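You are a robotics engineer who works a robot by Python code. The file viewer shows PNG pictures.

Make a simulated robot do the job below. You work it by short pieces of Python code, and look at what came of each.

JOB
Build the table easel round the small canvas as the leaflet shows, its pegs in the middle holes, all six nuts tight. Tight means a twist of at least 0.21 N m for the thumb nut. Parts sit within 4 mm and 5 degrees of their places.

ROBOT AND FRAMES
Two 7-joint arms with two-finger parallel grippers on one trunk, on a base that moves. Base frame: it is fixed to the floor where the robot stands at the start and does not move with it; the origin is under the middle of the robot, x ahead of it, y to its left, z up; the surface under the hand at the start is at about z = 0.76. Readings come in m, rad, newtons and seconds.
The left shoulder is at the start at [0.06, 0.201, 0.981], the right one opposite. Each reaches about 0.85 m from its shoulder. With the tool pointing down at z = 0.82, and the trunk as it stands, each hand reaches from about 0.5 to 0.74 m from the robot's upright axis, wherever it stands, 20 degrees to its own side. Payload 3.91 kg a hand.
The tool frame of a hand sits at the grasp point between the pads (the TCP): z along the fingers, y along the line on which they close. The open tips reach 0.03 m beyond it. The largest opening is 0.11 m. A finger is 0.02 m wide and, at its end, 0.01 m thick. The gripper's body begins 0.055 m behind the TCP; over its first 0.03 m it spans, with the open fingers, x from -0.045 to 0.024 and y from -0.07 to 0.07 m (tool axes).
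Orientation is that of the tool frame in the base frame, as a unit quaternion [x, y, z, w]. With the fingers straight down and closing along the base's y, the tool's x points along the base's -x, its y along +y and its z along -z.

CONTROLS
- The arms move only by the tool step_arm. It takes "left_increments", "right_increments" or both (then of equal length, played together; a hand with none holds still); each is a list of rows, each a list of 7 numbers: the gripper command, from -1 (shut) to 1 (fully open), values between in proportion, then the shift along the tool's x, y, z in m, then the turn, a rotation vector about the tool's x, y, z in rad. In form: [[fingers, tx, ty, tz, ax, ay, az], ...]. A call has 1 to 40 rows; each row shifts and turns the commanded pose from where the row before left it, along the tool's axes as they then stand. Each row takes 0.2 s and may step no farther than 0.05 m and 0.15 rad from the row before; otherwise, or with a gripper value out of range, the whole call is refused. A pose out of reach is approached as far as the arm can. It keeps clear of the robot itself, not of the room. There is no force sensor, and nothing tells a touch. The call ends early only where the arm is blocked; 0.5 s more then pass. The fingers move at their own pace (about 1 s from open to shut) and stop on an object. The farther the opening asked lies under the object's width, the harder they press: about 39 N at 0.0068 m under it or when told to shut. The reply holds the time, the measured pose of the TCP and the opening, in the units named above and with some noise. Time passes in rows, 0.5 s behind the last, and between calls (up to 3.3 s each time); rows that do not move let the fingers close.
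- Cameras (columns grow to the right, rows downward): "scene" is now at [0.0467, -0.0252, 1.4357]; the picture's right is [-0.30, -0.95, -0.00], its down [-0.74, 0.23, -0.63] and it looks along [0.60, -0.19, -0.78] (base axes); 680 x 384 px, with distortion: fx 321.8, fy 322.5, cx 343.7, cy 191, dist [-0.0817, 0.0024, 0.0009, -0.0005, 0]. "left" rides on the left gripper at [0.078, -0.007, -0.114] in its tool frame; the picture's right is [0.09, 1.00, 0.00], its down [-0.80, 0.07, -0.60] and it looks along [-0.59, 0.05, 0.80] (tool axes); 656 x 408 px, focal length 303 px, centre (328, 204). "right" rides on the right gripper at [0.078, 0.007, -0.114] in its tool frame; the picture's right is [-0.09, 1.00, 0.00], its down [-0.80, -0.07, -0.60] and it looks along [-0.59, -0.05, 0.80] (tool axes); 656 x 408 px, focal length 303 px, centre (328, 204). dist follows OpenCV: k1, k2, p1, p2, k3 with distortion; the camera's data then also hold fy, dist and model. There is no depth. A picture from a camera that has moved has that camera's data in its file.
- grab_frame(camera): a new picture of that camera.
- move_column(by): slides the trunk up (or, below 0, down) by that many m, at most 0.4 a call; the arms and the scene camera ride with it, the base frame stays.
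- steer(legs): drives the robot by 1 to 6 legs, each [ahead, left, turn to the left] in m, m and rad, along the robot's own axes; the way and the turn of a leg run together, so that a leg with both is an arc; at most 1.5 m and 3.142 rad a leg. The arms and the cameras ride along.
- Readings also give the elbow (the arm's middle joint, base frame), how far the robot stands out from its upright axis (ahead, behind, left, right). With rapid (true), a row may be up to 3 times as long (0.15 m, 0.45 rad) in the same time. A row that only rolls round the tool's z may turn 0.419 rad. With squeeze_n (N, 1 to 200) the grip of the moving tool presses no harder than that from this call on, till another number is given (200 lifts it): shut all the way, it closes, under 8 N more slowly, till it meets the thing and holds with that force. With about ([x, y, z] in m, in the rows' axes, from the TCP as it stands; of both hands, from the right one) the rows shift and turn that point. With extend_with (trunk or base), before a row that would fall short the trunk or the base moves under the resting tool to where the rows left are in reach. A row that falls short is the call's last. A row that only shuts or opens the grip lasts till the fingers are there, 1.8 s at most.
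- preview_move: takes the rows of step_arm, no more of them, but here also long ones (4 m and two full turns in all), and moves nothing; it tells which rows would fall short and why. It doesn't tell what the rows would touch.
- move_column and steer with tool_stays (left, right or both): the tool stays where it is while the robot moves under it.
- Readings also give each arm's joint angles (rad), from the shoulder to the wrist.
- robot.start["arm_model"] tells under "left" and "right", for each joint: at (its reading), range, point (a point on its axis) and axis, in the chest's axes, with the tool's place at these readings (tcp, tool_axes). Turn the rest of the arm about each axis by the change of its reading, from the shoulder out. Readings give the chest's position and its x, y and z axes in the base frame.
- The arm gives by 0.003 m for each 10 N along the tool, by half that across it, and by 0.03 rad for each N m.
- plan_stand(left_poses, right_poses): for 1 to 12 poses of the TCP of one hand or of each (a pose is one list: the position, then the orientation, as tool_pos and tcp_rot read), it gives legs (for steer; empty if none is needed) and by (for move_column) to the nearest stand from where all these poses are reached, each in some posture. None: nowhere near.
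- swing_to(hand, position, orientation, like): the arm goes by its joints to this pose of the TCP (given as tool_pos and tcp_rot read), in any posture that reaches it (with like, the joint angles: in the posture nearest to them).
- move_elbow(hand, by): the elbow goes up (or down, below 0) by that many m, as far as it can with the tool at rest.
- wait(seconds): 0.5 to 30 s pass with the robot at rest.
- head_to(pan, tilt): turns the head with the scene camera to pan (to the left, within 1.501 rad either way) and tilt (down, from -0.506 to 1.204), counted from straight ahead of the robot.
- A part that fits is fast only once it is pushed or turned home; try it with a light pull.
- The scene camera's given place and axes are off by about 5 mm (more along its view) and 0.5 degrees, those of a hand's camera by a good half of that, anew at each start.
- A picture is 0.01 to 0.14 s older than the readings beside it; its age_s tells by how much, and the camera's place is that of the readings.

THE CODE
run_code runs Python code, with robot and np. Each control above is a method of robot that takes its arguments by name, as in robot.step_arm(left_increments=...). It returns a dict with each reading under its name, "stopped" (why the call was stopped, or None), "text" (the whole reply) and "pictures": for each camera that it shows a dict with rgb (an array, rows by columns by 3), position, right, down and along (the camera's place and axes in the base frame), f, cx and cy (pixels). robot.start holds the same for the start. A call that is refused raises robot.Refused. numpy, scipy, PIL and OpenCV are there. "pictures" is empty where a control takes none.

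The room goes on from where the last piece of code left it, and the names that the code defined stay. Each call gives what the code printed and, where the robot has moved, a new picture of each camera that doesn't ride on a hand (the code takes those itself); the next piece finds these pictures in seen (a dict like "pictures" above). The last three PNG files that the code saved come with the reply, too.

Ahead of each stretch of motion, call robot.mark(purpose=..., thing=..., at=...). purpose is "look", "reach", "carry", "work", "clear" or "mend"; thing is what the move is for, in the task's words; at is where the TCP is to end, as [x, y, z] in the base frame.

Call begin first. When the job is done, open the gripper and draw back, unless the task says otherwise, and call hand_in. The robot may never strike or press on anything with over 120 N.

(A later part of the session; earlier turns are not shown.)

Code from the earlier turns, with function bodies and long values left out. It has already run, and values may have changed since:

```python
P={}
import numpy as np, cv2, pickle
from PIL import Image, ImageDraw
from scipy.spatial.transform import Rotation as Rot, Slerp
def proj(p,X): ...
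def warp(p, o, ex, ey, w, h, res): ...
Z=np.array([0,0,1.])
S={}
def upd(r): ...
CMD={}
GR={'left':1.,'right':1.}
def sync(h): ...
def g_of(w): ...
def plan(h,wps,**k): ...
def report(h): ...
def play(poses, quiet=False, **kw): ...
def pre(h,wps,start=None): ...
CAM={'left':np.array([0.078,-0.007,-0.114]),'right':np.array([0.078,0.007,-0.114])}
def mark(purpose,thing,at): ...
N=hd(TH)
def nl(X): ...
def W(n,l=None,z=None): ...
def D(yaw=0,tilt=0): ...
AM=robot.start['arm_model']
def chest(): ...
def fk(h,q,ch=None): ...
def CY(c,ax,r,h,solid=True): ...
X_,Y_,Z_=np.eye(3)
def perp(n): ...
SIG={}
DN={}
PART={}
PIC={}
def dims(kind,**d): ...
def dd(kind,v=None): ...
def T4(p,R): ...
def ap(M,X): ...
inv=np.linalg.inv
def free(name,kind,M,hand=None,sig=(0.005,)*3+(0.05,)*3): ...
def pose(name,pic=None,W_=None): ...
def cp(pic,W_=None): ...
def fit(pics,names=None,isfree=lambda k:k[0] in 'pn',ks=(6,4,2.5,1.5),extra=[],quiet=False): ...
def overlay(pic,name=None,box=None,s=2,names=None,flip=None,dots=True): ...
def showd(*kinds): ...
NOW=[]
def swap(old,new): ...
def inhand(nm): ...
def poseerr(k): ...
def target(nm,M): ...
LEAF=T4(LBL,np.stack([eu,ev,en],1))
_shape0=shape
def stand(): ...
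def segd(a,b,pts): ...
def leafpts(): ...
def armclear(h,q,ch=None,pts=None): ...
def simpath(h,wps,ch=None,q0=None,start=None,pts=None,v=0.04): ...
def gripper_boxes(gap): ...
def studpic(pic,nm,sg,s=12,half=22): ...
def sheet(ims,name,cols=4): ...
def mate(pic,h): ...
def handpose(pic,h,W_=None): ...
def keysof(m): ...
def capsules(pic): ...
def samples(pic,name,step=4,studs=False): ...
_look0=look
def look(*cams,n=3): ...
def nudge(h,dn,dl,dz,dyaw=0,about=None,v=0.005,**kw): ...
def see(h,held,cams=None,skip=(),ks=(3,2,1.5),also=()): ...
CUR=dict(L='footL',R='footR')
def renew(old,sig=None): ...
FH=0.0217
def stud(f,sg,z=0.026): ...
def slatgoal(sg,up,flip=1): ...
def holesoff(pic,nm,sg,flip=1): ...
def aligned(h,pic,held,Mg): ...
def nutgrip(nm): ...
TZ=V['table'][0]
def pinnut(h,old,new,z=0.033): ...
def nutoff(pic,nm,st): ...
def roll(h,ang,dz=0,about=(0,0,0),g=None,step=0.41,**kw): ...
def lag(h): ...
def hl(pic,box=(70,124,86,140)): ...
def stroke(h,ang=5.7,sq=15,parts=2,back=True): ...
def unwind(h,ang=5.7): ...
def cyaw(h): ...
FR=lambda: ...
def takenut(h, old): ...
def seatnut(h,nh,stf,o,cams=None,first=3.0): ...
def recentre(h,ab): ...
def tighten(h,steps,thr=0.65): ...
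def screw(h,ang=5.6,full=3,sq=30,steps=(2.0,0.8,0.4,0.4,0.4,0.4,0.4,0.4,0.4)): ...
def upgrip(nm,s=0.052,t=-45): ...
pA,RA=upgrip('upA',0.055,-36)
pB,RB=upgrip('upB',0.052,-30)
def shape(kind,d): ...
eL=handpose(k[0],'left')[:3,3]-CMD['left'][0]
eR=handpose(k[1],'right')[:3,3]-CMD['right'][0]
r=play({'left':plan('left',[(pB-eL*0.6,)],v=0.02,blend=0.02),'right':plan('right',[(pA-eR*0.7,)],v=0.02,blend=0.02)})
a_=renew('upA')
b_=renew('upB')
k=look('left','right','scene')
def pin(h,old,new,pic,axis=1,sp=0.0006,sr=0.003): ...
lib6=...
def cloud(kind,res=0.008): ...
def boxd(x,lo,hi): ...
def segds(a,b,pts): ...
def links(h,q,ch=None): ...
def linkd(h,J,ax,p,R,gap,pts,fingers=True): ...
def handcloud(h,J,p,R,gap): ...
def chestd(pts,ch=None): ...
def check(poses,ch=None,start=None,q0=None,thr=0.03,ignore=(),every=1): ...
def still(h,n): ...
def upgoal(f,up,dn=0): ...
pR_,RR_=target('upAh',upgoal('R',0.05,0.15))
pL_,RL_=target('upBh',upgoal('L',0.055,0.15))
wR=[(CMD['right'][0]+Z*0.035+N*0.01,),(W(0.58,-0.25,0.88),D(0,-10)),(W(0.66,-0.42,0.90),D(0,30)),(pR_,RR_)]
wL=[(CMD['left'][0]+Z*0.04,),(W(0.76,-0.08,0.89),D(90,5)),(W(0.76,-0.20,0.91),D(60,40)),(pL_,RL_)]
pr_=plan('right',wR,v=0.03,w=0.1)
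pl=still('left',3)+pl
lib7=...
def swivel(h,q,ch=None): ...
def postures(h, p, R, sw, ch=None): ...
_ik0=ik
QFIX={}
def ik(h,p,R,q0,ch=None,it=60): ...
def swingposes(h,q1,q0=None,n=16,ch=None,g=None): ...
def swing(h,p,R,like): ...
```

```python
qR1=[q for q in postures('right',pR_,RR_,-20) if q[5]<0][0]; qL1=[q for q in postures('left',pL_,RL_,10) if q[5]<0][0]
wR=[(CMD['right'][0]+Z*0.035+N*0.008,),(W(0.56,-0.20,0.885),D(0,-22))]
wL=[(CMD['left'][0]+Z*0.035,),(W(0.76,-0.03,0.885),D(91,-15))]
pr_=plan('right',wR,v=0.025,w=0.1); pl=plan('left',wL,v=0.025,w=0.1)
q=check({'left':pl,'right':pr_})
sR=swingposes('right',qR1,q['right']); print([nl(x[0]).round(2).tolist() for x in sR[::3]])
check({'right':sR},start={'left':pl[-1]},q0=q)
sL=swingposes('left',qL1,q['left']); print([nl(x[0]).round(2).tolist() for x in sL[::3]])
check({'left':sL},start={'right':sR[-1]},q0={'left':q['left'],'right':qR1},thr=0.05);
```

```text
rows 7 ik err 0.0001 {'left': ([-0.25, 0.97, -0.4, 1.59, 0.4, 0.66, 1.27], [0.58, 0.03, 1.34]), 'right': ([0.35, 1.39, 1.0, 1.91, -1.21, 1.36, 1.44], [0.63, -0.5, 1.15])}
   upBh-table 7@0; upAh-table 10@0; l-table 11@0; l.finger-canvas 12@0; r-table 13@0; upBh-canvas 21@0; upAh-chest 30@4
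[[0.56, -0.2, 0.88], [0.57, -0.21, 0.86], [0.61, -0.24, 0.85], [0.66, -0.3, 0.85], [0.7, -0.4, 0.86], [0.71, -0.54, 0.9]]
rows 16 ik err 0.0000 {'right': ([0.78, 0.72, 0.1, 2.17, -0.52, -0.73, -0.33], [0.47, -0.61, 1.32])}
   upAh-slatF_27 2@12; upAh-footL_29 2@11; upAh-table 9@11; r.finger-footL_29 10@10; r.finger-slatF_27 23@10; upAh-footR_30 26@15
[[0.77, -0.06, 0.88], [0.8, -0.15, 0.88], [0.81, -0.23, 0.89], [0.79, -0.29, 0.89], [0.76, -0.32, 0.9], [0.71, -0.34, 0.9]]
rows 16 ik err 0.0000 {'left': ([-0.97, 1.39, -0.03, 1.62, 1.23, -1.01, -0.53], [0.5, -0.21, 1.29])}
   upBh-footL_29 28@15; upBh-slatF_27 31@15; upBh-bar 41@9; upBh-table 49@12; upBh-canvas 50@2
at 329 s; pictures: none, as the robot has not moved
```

```python
pR_,RR_=target('upAh',upgoal('R',0.07,0.15)); pL_,RL_=target('upBh',upgoal('L',0.07,0.15))
qR1=[q for q in postures('right',pR_,RR_,-20) if q[5]<0][0]; qL1=[q for q in postures('left',pL_,RL_,10) if q[5]<0][0]
wR=[(CMD['right'][0]+Z*0.035+N*0.008,),(W(0.57,-0.22,0.89),D(0,-25)),(W(0.62,-0.30,0.95),D(0,-8))]
wL=[(CMD['left'][0]+Z*0.035,),(W(0.76,-0.03,0.90),D(91,-15))]
pr_=plan('right',wR,v=0.03,w=0.1); pl=plan('left',wL,v=0.018,w=0.1)
q=check({'left':pl,'right':pr_})
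sR=swingposes('right',qR1,q['right']); print([nl(x[0]).round(2).tolist() for x in sR[::3]])
check({'right':sR},start={'left':pl[-1]},q0=q,thr=0.06)
sL=swingposes('left',qL1,q['left'])
check({'left':sL},start={'right':sR[-1]},q0={'left':q['left'],'right':qR1},thr=0.06);
```

```text
rows 10 ik err 0.0002 {'left': ([-0.27, 0.93, -0.41, 1.6, 0.38, 0.69, 1.29], [0.57, 0.03, 1.35]), 'right': ([0.61, 1.09, 1.16, 2.02, -1.24, 1.39, 1.24], [0.56, -0.59, 1.22])}
   upBh-table 4@0; l-table 9@0; l.finger-canvas 12@0; upAh-table 12@0; r-table 15@0; upBh-canvas 21@0; upAh-chest 29@3
[[0.62, -0.29, 0.94], [0.61, -0.28, 0.91], [0.63, -0.29, 0.9], [0.67, -0.34, 0.89], [0.7, -0.42, 0.89], [0.71, -0.54, 0.92]]
rows 16 ik err 0.0001 {'right': ([0.77, 0.65, 0.11, 2.19, -0.52, -0.69, -0.31], [0.46, -0.6, 1.34])}
   upAh-footL_29 5@11; upAh-slatF_27 8@11; upAh-footR_30 36@15; upAh-table 40@11; r.finger-footL_29 45@9; upAh-holder 59@15; r.finger-slatF_27 59@9
rows 16 ik err 0.0000 {'left': ([-0.98, 1.35, -0.03, 1.64, 1.25, -1.0, -0.56], [0.49, -0.2, 1.3])}
   upBh-footL_29 36@15; upBh-slatF_27 43@15; upBh-bar 57@10
at 329 s; pictures: none, as the robot has not moved
```

```python
import os,glob
import inspect
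t=open('fitlib.py').read(); print(t[:4600])
for k in DN: showd(k)
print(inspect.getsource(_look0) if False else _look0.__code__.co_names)
print(sorted(glob.glob('*.png'))[:200])
k=look('scene','left','right'); print(k)
overlay(k[0],'a.png',s=2,dots=False); overlay(k[1],'b.png',s=2,dots=False); overlay(k[2],'c.png',s=2,dots=False)
```

```text
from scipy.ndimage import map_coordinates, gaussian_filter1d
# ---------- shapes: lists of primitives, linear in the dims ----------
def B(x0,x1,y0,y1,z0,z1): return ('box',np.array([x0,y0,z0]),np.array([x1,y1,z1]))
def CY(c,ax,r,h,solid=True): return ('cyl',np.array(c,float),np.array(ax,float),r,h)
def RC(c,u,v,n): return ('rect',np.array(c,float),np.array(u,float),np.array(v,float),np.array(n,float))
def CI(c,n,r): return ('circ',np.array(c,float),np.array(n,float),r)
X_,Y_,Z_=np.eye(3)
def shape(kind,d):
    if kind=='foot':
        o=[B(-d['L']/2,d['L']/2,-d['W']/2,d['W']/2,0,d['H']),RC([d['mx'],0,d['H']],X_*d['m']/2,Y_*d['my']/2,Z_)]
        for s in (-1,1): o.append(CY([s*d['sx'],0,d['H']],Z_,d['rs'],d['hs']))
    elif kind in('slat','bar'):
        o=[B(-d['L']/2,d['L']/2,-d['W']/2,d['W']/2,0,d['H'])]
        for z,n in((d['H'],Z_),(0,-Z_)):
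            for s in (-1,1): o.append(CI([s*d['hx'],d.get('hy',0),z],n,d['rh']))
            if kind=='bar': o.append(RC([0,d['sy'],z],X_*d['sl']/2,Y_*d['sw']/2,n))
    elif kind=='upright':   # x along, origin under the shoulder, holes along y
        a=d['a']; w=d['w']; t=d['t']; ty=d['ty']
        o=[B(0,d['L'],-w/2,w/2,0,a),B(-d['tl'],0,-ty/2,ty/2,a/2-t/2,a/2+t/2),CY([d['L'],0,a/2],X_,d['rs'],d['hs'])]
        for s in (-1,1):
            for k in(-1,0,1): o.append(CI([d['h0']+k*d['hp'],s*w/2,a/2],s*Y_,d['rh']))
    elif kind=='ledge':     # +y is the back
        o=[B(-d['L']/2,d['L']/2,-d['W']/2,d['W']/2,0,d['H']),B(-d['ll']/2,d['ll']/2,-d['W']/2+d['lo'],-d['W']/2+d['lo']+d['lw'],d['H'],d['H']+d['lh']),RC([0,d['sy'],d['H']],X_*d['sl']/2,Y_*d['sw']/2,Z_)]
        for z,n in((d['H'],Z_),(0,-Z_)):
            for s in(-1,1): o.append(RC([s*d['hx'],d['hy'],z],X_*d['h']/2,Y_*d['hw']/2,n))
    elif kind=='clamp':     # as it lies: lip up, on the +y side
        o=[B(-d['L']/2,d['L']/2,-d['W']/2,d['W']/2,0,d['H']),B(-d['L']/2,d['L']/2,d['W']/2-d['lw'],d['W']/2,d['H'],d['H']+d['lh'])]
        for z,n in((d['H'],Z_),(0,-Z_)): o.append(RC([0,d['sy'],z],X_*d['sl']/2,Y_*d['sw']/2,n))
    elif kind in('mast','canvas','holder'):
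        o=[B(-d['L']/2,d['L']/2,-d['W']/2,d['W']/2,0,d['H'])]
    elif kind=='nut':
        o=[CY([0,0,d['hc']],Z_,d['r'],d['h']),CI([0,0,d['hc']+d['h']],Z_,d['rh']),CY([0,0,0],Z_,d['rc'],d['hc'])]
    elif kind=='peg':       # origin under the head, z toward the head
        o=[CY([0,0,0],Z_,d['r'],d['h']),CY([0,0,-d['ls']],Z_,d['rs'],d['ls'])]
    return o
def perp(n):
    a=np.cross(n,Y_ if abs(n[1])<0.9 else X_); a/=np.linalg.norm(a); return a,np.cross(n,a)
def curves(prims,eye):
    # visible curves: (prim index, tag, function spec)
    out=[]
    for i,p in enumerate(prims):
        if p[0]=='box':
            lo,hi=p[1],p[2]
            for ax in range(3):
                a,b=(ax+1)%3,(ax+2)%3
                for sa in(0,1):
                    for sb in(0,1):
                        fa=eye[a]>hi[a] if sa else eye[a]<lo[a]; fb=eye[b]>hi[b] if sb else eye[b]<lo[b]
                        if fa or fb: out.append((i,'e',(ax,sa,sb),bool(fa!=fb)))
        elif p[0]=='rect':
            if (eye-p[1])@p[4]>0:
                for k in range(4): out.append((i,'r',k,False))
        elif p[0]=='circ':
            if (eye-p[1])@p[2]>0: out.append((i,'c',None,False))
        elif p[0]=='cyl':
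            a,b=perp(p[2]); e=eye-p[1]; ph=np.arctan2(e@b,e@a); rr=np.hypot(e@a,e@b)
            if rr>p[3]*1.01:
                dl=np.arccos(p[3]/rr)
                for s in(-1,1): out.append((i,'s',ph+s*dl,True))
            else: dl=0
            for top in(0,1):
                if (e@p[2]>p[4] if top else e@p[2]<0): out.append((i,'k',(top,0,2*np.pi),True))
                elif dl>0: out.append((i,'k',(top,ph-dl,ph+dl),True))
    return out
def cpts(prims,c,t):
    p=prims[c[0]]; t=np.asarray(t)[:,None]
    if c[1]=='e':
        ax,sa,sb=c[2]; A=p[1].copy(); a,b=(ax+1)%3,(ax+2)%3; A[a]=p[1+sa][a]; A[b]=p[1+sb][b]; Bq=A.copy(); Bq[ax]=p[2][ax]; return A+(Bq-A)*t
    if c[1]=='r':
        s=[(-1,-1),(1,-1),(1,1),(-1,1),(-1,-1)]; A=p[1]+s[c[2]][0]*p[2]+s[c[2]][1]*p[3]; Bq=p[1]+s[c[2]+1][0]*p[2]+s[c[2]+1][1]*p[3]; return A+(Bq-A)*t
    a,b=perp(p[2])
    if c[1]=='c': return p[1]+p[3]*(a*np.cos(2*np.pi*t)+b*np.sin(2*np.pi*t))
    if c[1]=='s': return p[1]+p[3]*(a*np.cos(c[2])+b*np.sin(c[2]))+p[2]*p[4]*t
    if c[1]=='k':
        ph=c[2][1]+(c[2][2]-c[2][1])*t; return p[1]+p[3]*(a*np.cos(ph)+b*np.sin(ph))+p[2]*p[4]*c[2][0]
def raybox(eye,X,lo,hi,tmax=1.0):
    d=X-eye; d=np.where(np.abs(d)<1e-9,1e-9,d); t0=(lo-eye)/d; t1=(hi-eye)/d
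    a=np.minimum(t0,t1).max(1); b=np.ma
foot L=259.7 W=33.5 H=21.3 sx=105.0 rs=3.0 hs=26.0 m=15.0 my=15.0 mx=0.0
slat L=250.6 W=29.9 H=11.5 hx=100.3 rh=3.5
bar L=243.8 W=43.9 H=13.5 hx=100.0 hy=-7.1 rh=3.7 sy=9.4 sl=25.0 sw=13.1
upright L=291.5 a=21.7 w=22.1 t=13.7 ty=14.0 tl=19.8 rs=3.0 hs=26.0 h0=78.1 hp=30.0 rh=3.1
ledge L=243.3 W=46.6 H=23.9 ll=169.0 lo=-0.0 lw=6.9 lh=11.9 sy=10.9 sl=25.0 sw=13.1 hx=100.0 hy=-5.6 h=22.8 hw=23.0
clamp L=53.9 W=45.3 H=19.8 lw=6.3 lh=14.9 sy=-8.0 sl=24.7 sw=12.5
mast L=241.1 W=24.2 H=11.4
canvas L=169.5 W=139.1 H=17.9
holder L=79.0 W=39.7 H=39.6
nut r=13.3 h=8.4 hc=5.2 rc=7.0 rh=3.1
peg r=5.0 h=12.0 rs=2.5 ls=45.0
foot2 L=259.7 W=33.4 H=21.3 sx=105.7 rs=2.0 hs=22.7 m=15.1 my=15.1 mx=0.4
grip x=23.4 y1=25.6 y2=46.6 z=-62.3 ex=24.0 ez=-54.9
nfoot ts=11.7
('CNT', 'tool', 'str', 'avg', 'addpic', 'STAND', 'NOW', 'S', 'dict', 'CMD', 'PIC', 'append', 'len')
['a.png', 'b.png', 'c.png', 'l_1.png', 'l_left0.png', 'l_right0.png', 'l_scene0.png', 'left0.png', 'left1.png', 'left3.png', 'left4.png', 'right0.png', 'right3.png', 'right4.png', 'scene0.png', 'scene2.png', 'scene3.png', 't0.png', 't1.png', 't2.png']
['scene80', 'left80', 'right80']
at 329 s; pictures: a.png, b.png, c.png
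```

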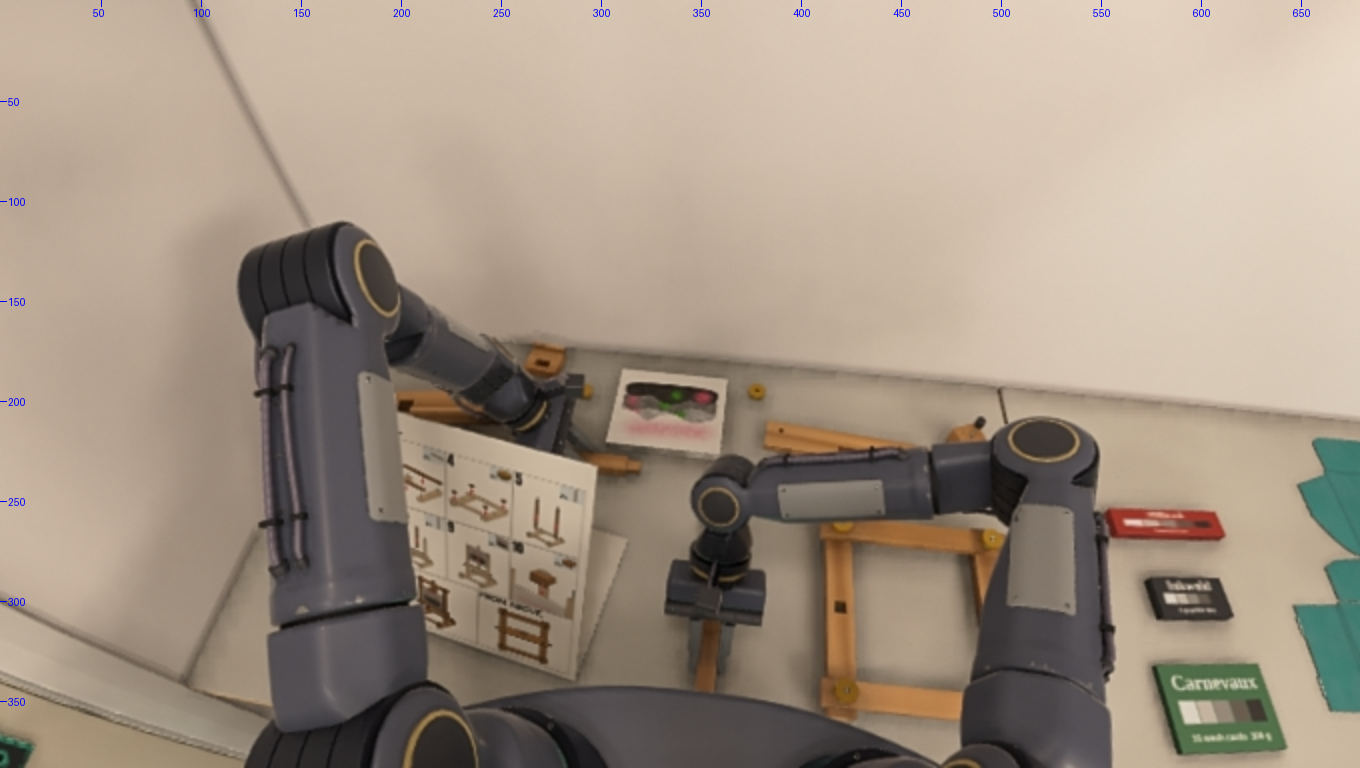

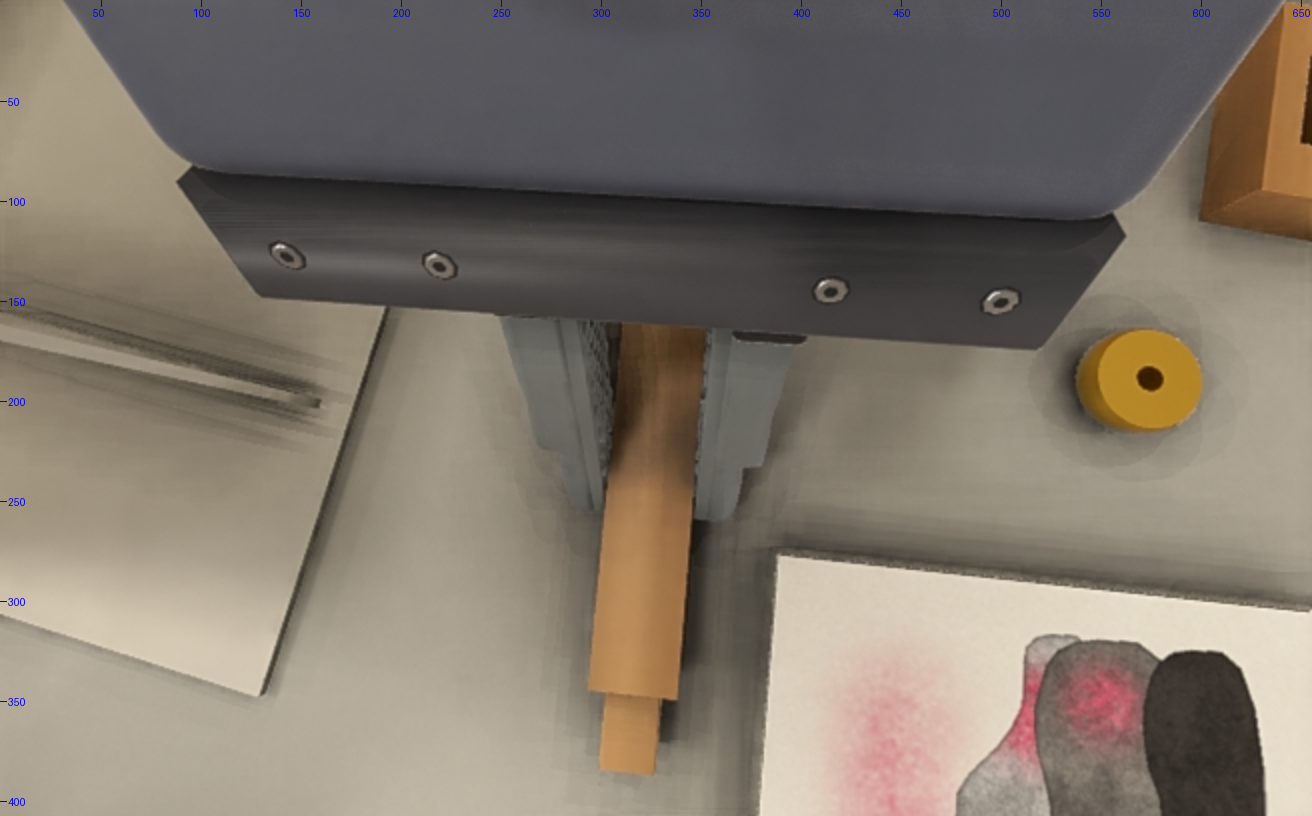

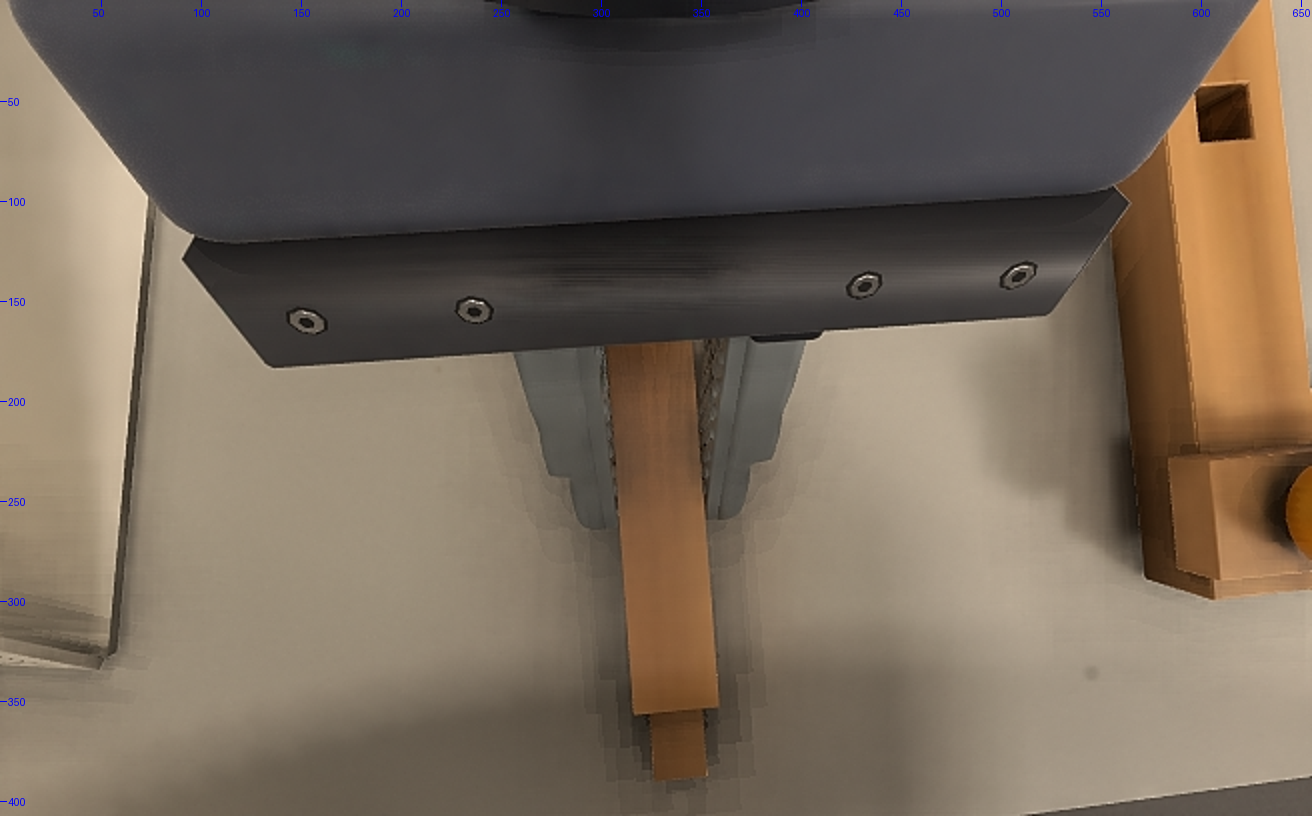

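```python
print(list(P)[:40])
best=[]
for k in PIC:
    c=cp(k); cs=ap(LEAF,np.array([[0,0,0],[0.42,0,0],[0.42,0.298,0],[0,0.298,0]])); uv=proj(c,cs)
    if (uv>-100).all():
        best.append((cv2.contourArea(uv.astype(np.float32)),k,(uv.min(0)>0).all() and uv[:,0].max()<680 and uv[:,1].max()<408))
print(sorted(best)[::-1][:12])
for nm,v in (('wR',wR),('wL',wL)):
    print(nm,[(nl(x[0]).round(3).tolist(), None if len(x)<2 or x[1] is None else nl(x[1].as_matrix().T).round(2).tolist()) for x in v])
print(nl(pR_),nl(RR_.as_matrix().T),qR1); print(nl(pL_),nl(RL_.as_matrix().T),qL1)
print(S['left_q'],S['right_q']); print(np.array(AM['left']['range']).T,np.array(AM['right']['range']).T)
```

```text
['scene0', 'left0', 'right0', 'left1', 'scene1', 'scene2', 'scene3', 'left3', 'right3', 'left4', 'right4', 'scene4', 'right11', 'right12', 'right13', 'right14', 'right15', 'scene15', 'right16', 'right17', 'right18', 'scene18', 'right19', 'scene19', 'right20', 'scene20', 'right21', 'scene21', 'right22', 'left23', 'right23', 'scene23', 'left24', 'right24', 'scene24', 'left25', 'right25', 'left26', 'right26', 'right27']
[(94833.20055907633, 'left0', np.False_), (35812.31792596332, 'right0', np.False_), (26252.73590706932, 'scene2', np.False_), (25823.479028961156, 'right25', np.False_), (20582.886482854607, 'scene0', np.True_), (17701.771810711827, 'right24', np.False_), (17580.021447644103, 'scene24', np.True_), (17564.547006740584, 'scene23', np.True_), (16610.37590847985, 'scene78', np.True_), (16410.232073302148, 'scene80', np.True_), (16407.434707349632, 'scene79', np.True_), (15606.909511674894, 'scene65', np.True_)]
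wR [([0.519, -0.183, 0.83], None), ([0.57, -0.22, 0.89], [[-0.91, 0.0, 0.42], [0.0, 1.0, -0.0], [-0.42, 0.0, -0.91]]), ([0.62, -0.3, 0.95], [[-0.99, 0.0, 0.14], [0.0, 1.0, 0.0], [-0.14, -0.0, -0.99]])]
wL [([0.757, 0.028, 0.83], None), ([0.76, -0.03, 0.9], [[0.02, -0.97, 0.26], [-1.0, -0.02, 0.0], [0.0, -0.26, -0.97]])]
[ 0.7113 -0.5395  0.9234] [[-0.5872 -0.0043 -0.8094]
 [-0.0074  1.     -0.    ]
 [ 0.8094  0.006  -0.5872]] [ 0.7714  0.6465  0.1113  2.1909 -0.5223 -0.6851 -0.3103]
[ 0.7081 -0.3399  0.9179] [[-0.4977 -0.0068 -0.8673]
 [-0.0137  0.9999  0.    ]
 [ 0.8672  0.0119 -0.4978]] [-0.9779  1.3458 -0.0297  1.6378  1.2503 -1.0031 -0.5586]
[ 0.216  1.124 -0.166  1.456  0.517  0.681  0.866] [ 0.363  1.658  0.84   1.766 -1.21   1.299  1.363]
[[-2.2515 -1.4661 -2.5656  0.0349 -2.8623 -2.0071 -3.002 ]
 [ 2.2515  2.0595  2.5656  2.6529  2.8623  2.0071  3.002 ]] [[-2.2515 -1.4661 -2.5656  0.0349 -2.8623 -2.0071 -3.002 ]
 [ 2.2515  2.0595  2.5656  2.6529  2.8623  2.0071  3.002 ]]
at 329 s; pictures: none, as the robot has not moved
```

```python
for i,k in enumerate(['left0','right0','left1']):
    c=cp(k) if k in PIC else P[k]
    a=warp(c,ap(LEAF,[0,0.30,0]),LEAF[:3,0],-LEAF[:3,1],1440,1020,0.0003)
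    Image.fromarray(a).save('abc'[i]+'.png')
```

```text
at 329 s; pictures: a.png, b.png, c.png
```

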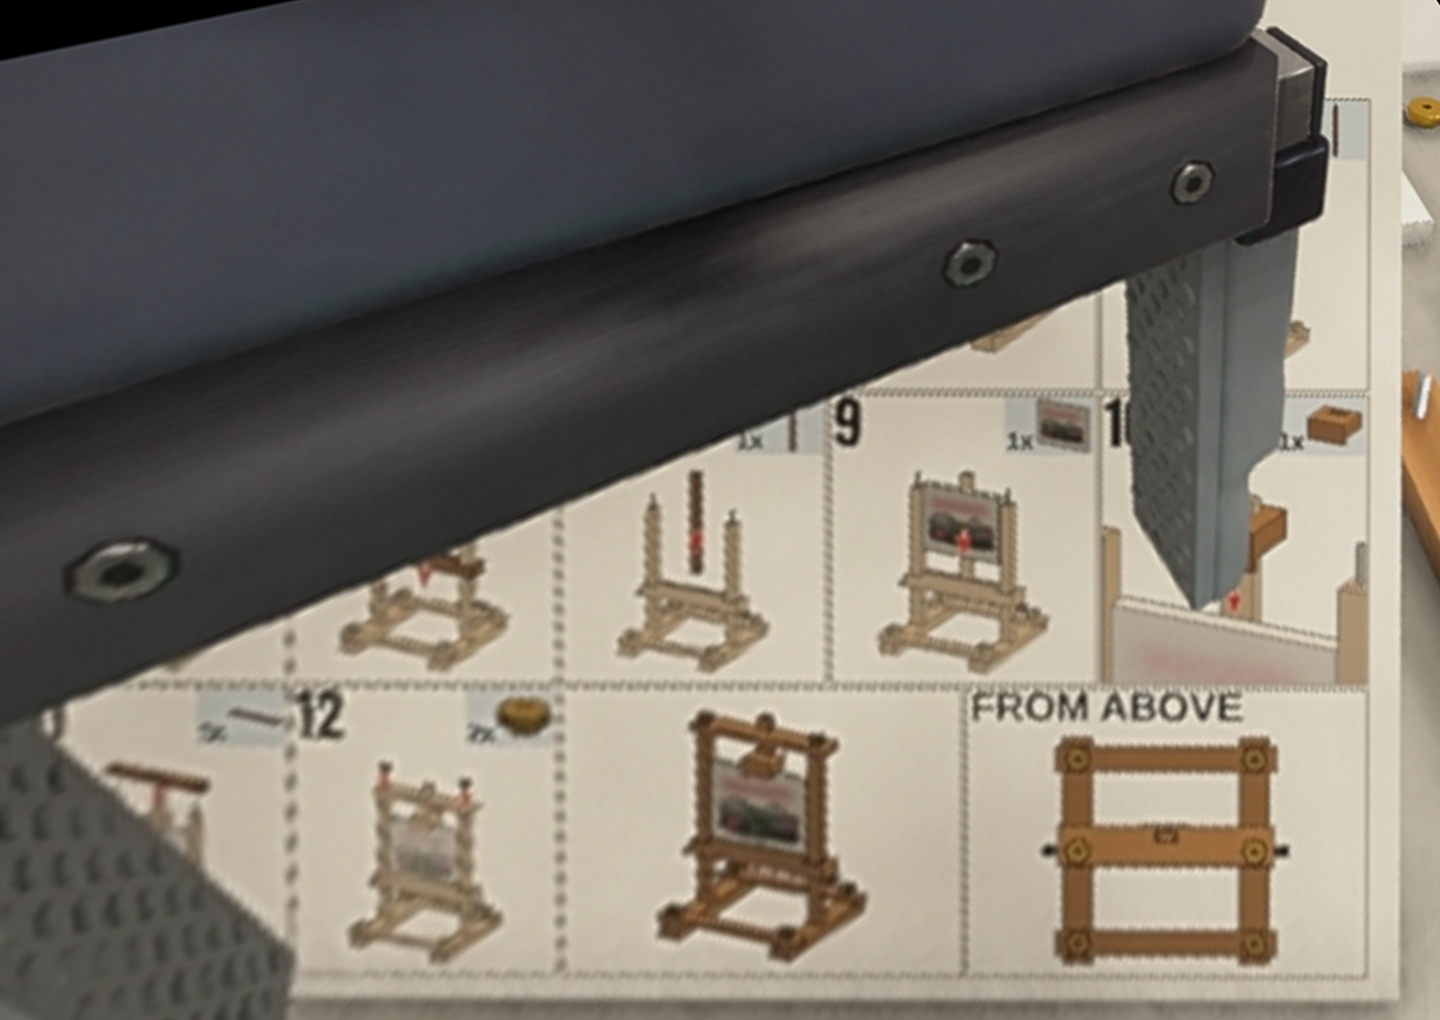

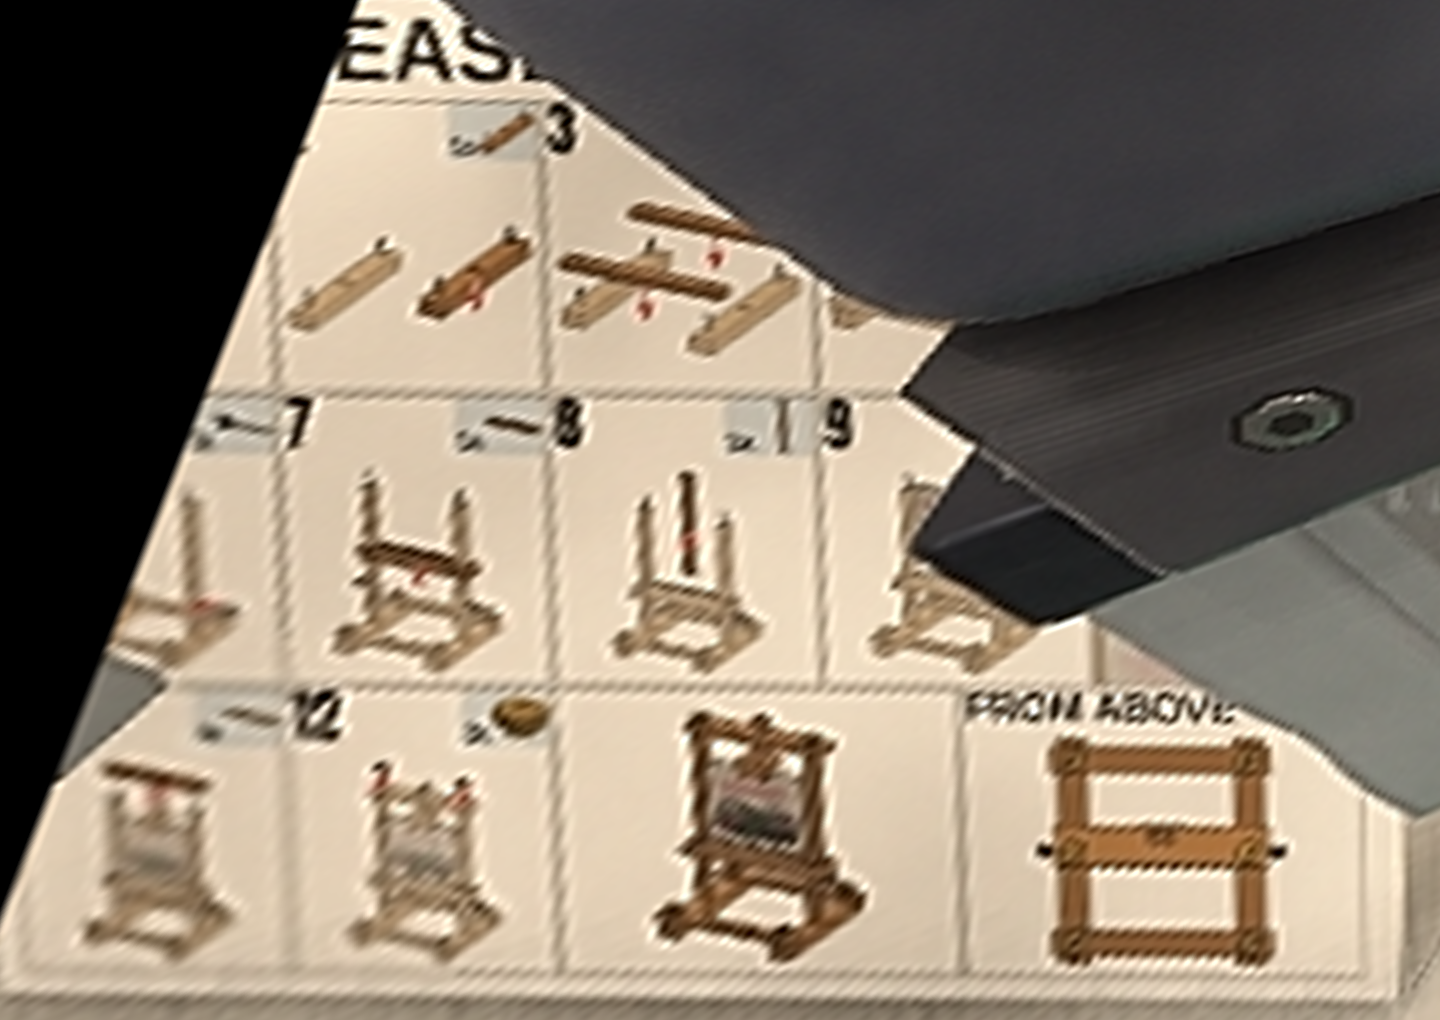

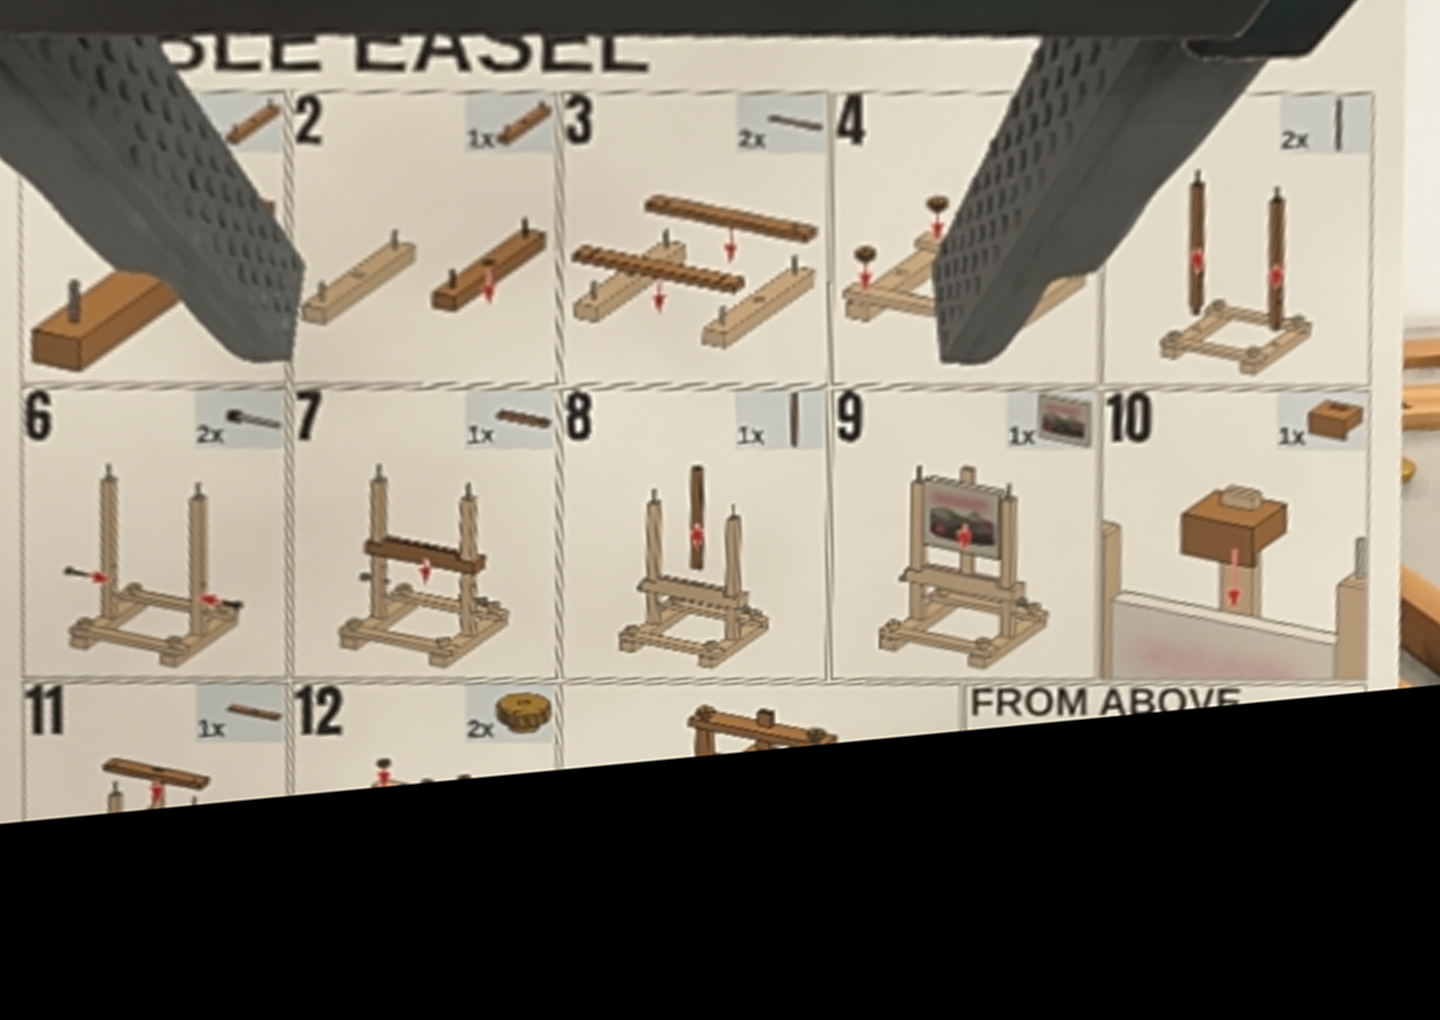

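```python
q=check({'right':pr_,'left':pl})
print(len(pr_),len(pl))
for up,zs in ((0.07,0.95),(0.10,0.97),(0.12,0.98)):
    w2=[wR[0],wR[1],(W(0.62,-0.30,zs),wR[2][1])]
    p2=plan('right',w2,v=0.035)
    q=check({'right':p2,'left':pl},thr=0.0)
    pg,Rg=target('upAh',upgoal('R',up,0.15))
    qs=postures('right',pg,Rg,swivel('right',qR1)); qs=[x for x in qs if x[5]<0]
    print(up,zs,qs)
    st={'right':p2[-1][:2],'left':pl[-1][:2]}
    check({'right':swingposes('right',qs[0],q['right'])},start=st,q0=q,thr=0.05)
```

```text
rows 10 ik err 0.0002 {'right': ([0.61, 1.09, 1.16, 2.02, -1.24, 1.39, 1.24], [0.56, -0.59, 1.22]), 'left': ([-0.27, 0.93, -0.41, 1.6, 0.38, 0.69, 1.29], [0.57, 0.03, 1.35])}
   upBh-table 4@0; l-table 9@0; l.finger-canvas 12@0; upAh-table 12@0; r-table 15@0; upBh-canvas 21@0; upAh-chest 29@3
10 10
rows 10 ik err 0.0001 {'right': ([0.61, 1.09, 1.16, 2.02, -1.24, 1.39, 1.24], [0.56, -0.59, 1.22]), 'left': ([-0.27, 0.93, -0.41, 1.6, 0.38, 0.69, 1.29], [0.57, 0.03, 1.35])}
   
0.07 0.95 [array([ 0.7713,  0.6465,  0.1113,  2.1909, -0.5223, -0.6852, -0.3103])]
rows 16 ik err 0.0001 {'right': ([0.77, 0.65, 0.11, 2.19, -0.52, -0.69, -0.31], [0.46, -0.6, 1.34])}
   upAh-footL_29 5@11; upAh-slatF_27 8@11; upAh-footR_30 36@15; upAh-table 40@11; r.finger-footL_29 45@9
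rows 10 ik err 0.0001 {'right': ([0.62, 1.05, 1.2, 2.01, -1.2, 1.43, 1.24], [0.55, -0.59, 1.23]), 'left': ([-0.27, 0.93, -0.41, 1.6, 0.38, 0.69, 1.29], [0.57, 0.03, 1.35])}
   
0.1 0.97 [array([ 0.7625,  0.5421,  0.1328,  2.2168, -0.5274, -0.612 , -0.2647])]
rows 16 ik err 0.0001 {'right': ([0.76, 0.54, 0.13, 2.22, -0.53, -0.61, -0.26], [0.44, -0.59, 1.36])}
   upAh-footL_29 20@10; upAh-slatF_27 30@11
rows 10 ik err 0.0001 {'right': ([0.62, 1.04, 1.23, 2.01, -1.17, 1.44, 1.23], [0.55, -0.59, 1.24]), 'left': ([-0.27, 0.93, -0.41, 1.6, 0.38, 0.69, 1.29], [0.57, 0.03, 1.35])}
   
0.12 0.98 [array([ 0.7579,  0.4724,  0.1488,  2.2284, -0.5382, -0.5585, -0.2257])]
rows 16 ik err 0.0001 {'right': ([0.76, 0.47, 0.15, 2.23, -0.54, -0.56, -0.23], [0.43, -0.58, 1.38])}
   upAh-footL_29 31@10; upAh-slatF_27 44@11
at 329 s; pictures: none, as the robot has not moved
```

```python
w2=[wR[0],wR[1],(W(0.62,-0.30,0.99),wR[2][1])]
p2=plan('right',w2,v=0.035)
mark('carry','uprights',w2[-1][0])
play({'right':p2,'left':pl})
k=look('left','right','scene')
print(S['left_gap'],S['right_gap'])
overlay(k[0],'a.png',s=2,names=['upBh']); overlay(k[1],'b.png',s=2,names=['upAh']); overlay(k[2],'c.png',s=2,names=['upAh','upBh'])
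```

```text
right pos [ 0.4669 -0.5062  0.9891] err mm [-0.   0.2 -0.9] rot err deg [ 0.08 -0.08 -0.23] gap 0.0214 q [ 0.61  1.02  1.25  2.   -1.14  1.46  1.23] t 331.8
left pos [ 0.6958 -0.3067  0.8993] err mm [-0.3 -0.2 -0.7] rot err deg [ 0.11 -0.22  0.24] gap 0.0218 q [-0.27  0.92 -0.41  1.61  0.38  0.68  1.28] t 331.8
0.0218 0.0214
at 332 s; pictures: scene, a.png, b.png, c.png
```

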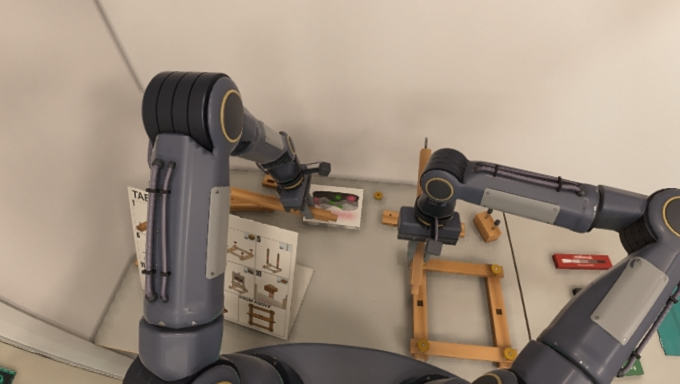

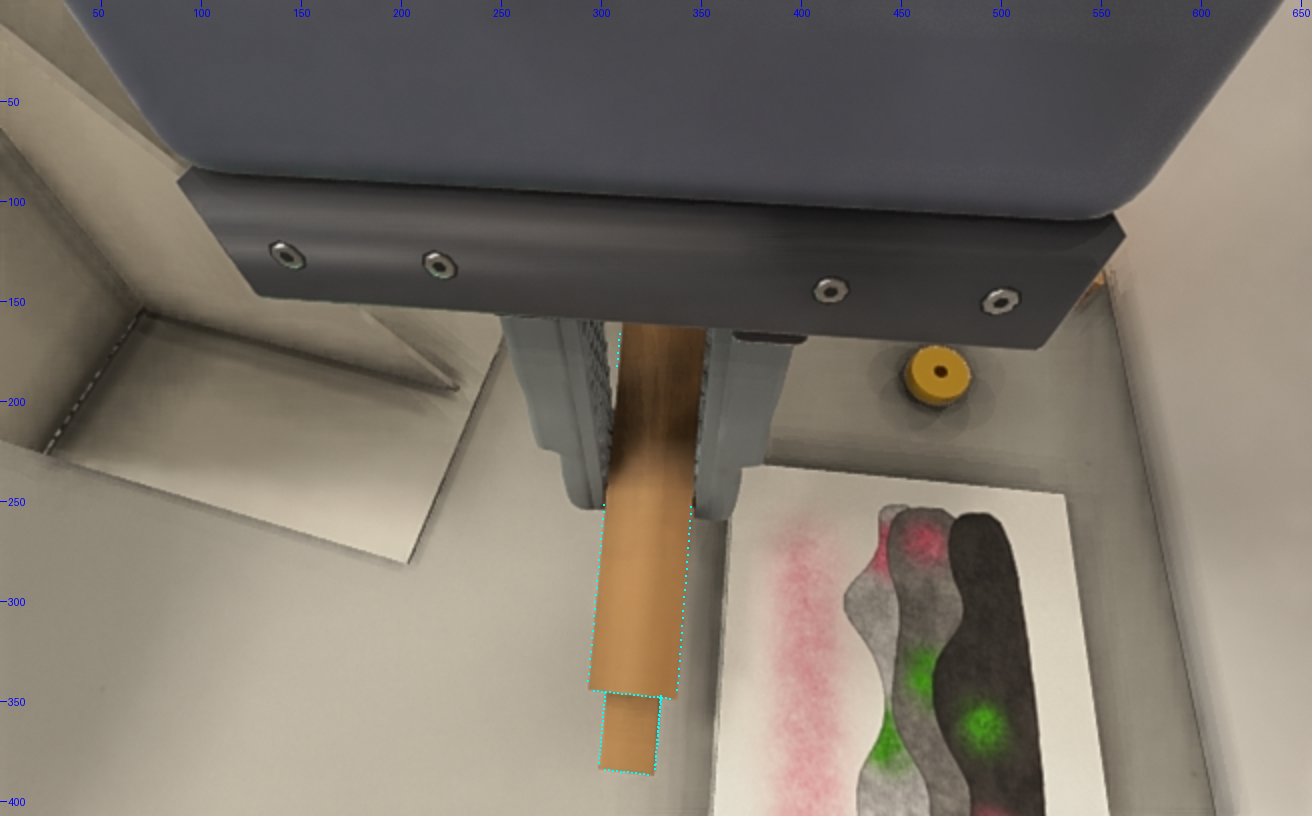

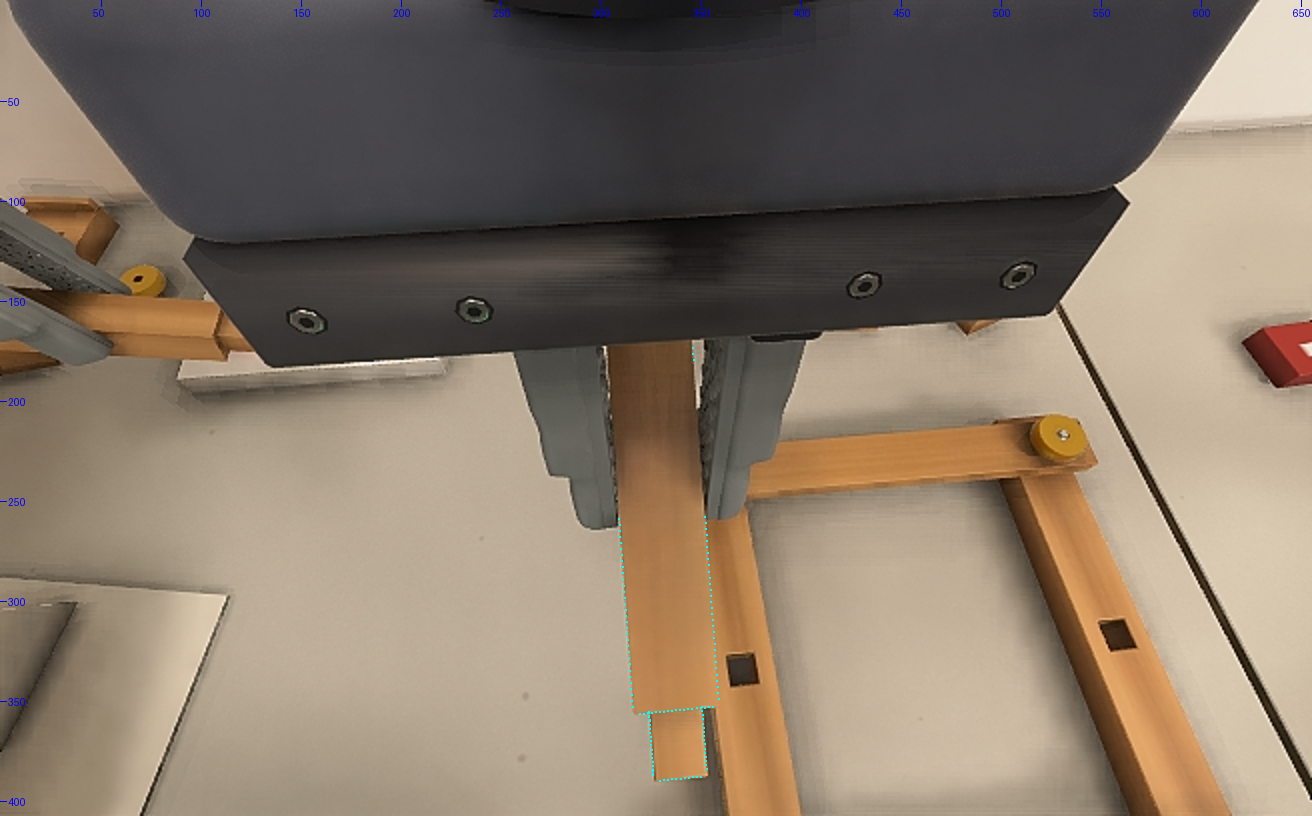

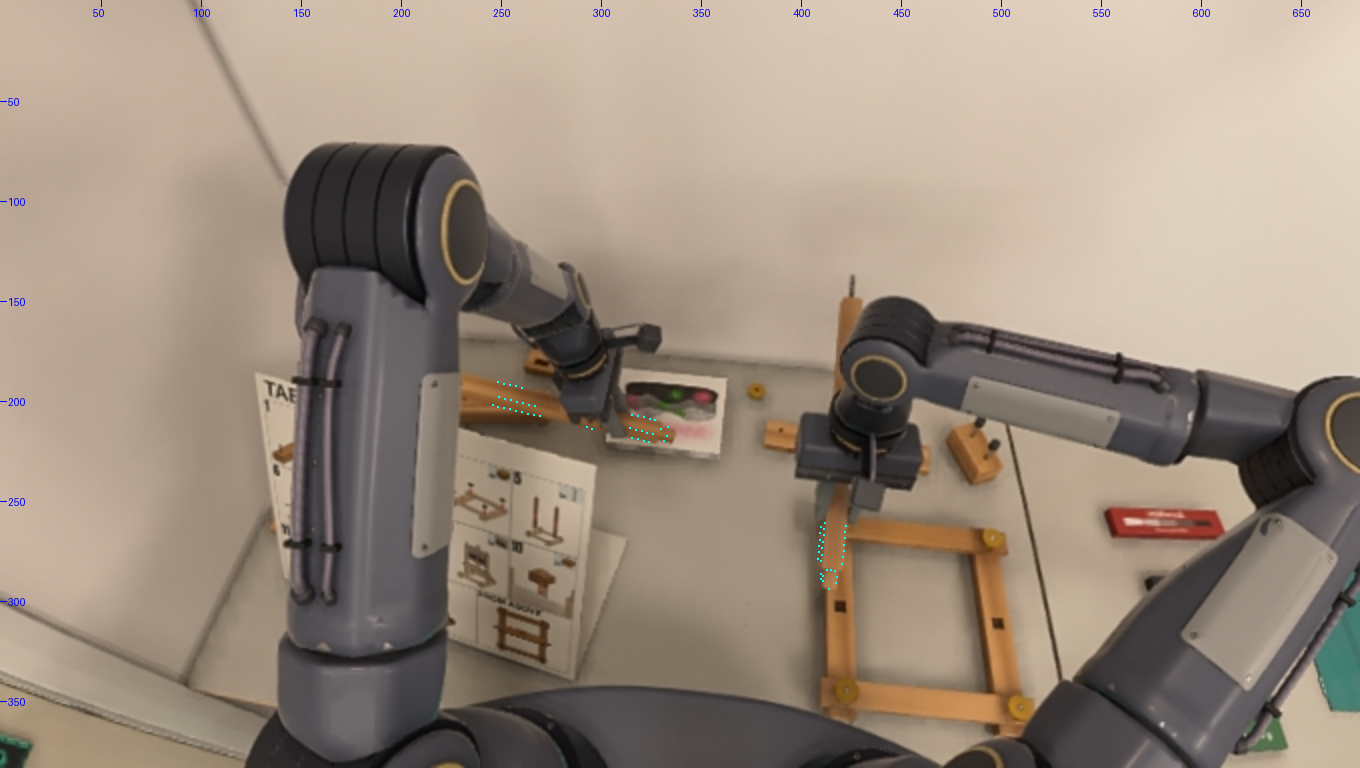

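```python
pgR,RgR=target('upAh',upgoal('R',0.12,0.15))
qR=[x for x in postures('right',pgR,RgR,swivel('right',qR1)) if x[5]<0][0]
sr=swingposes('right',qR); check({'right':sr},thr=0.06)
for up in (0.07,0.10,0.12):
    pgL,RgL=target('upBh',upgoal('L',up,0.15))
    qL=[x for x in postures('left',pgL,RgL,swivel('left',qL1)) if x[5]<0]; print(up,qL)
    qL=qL[0]
    check({'left':swingposes('left',qL)},start={'right':(pgR,RgR),'left':CMD['left']},q0={'right':qR},thr=0.06)
```

```text
rows 16 ik err 0.0000 {'right': ([0.75, 0.47, 0.15, 2.23, -0.53, -0.56, -0.23], [0.43, -0.58, 1.38])}
   upAh-footL_29 33@10; upAh-slatF_27 46@11
0.07 [array([-0.976 ,  1.3412, -0.0302,  1.6421,  1.2479, -1.002 , -0.5578])]
rows 16 ik err 0.0000 {'left': ([-0.98, 1.34, -0.03, 1.64, 1.25, -1.0, -0.56], [0.49, -0.2, 1.3])}
   upBh-footL_29 36@15; upBh-slatF_27 43@15; upBh-bar 58@10
0.1 [array([-0.9867,  1.2634, -0.0249,  1.6697,  1.2893, -0.994 , -0.6178])]
rows 16 ik err 0.0000 {'left': ([-0.99, 1.26, -0.02, 1.67, 1.29, -0.99, -0.62], [0.49, -0.19, 1.32])}
   
0.12 [array([-0.9938,  1.2126, -0.0216,  1.6833,  1.3197, -0.989 , -0.6623])]
rows 16 ik err 0.0000 {'left': ([-0.99, 1.21, -0.02, 1.68, 1.32, -0.99, -0.66], [0.48, -0.18, 1.33])}
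at 332 s; pictures: none, as the robot has not moved
```

```python
mark('carry','right upright',pgR)
r=swing('right',pgR,RgR,qR)
if not r['stopped']:
    pgL,RgL=target('upBh',upgoal('L',0.085,0.15))
    qL=[x for x in postures('left',pgL,RgL,swivel('left',qL1)) if x[5]<0][0]
    check({'left':swingposes('left',qL)},thr=0.06)
    mark('carry','left upright',pgL)
    r=swing('left',pgL,RgL,qL)
k=look('left','right','scene')
overlay(k[0],'a.png',s=2); overlay(k[1],'b.png',s=2); overlay(k[2],'c.png',s=2)
```

```text
Traceback (most recent call last):
  File "code101", line 2, in <module>
    r=swing('right',pgR,RgR,qR)
Refused: it found no way there; nothing moved
at 332 s; pictures: scene
```

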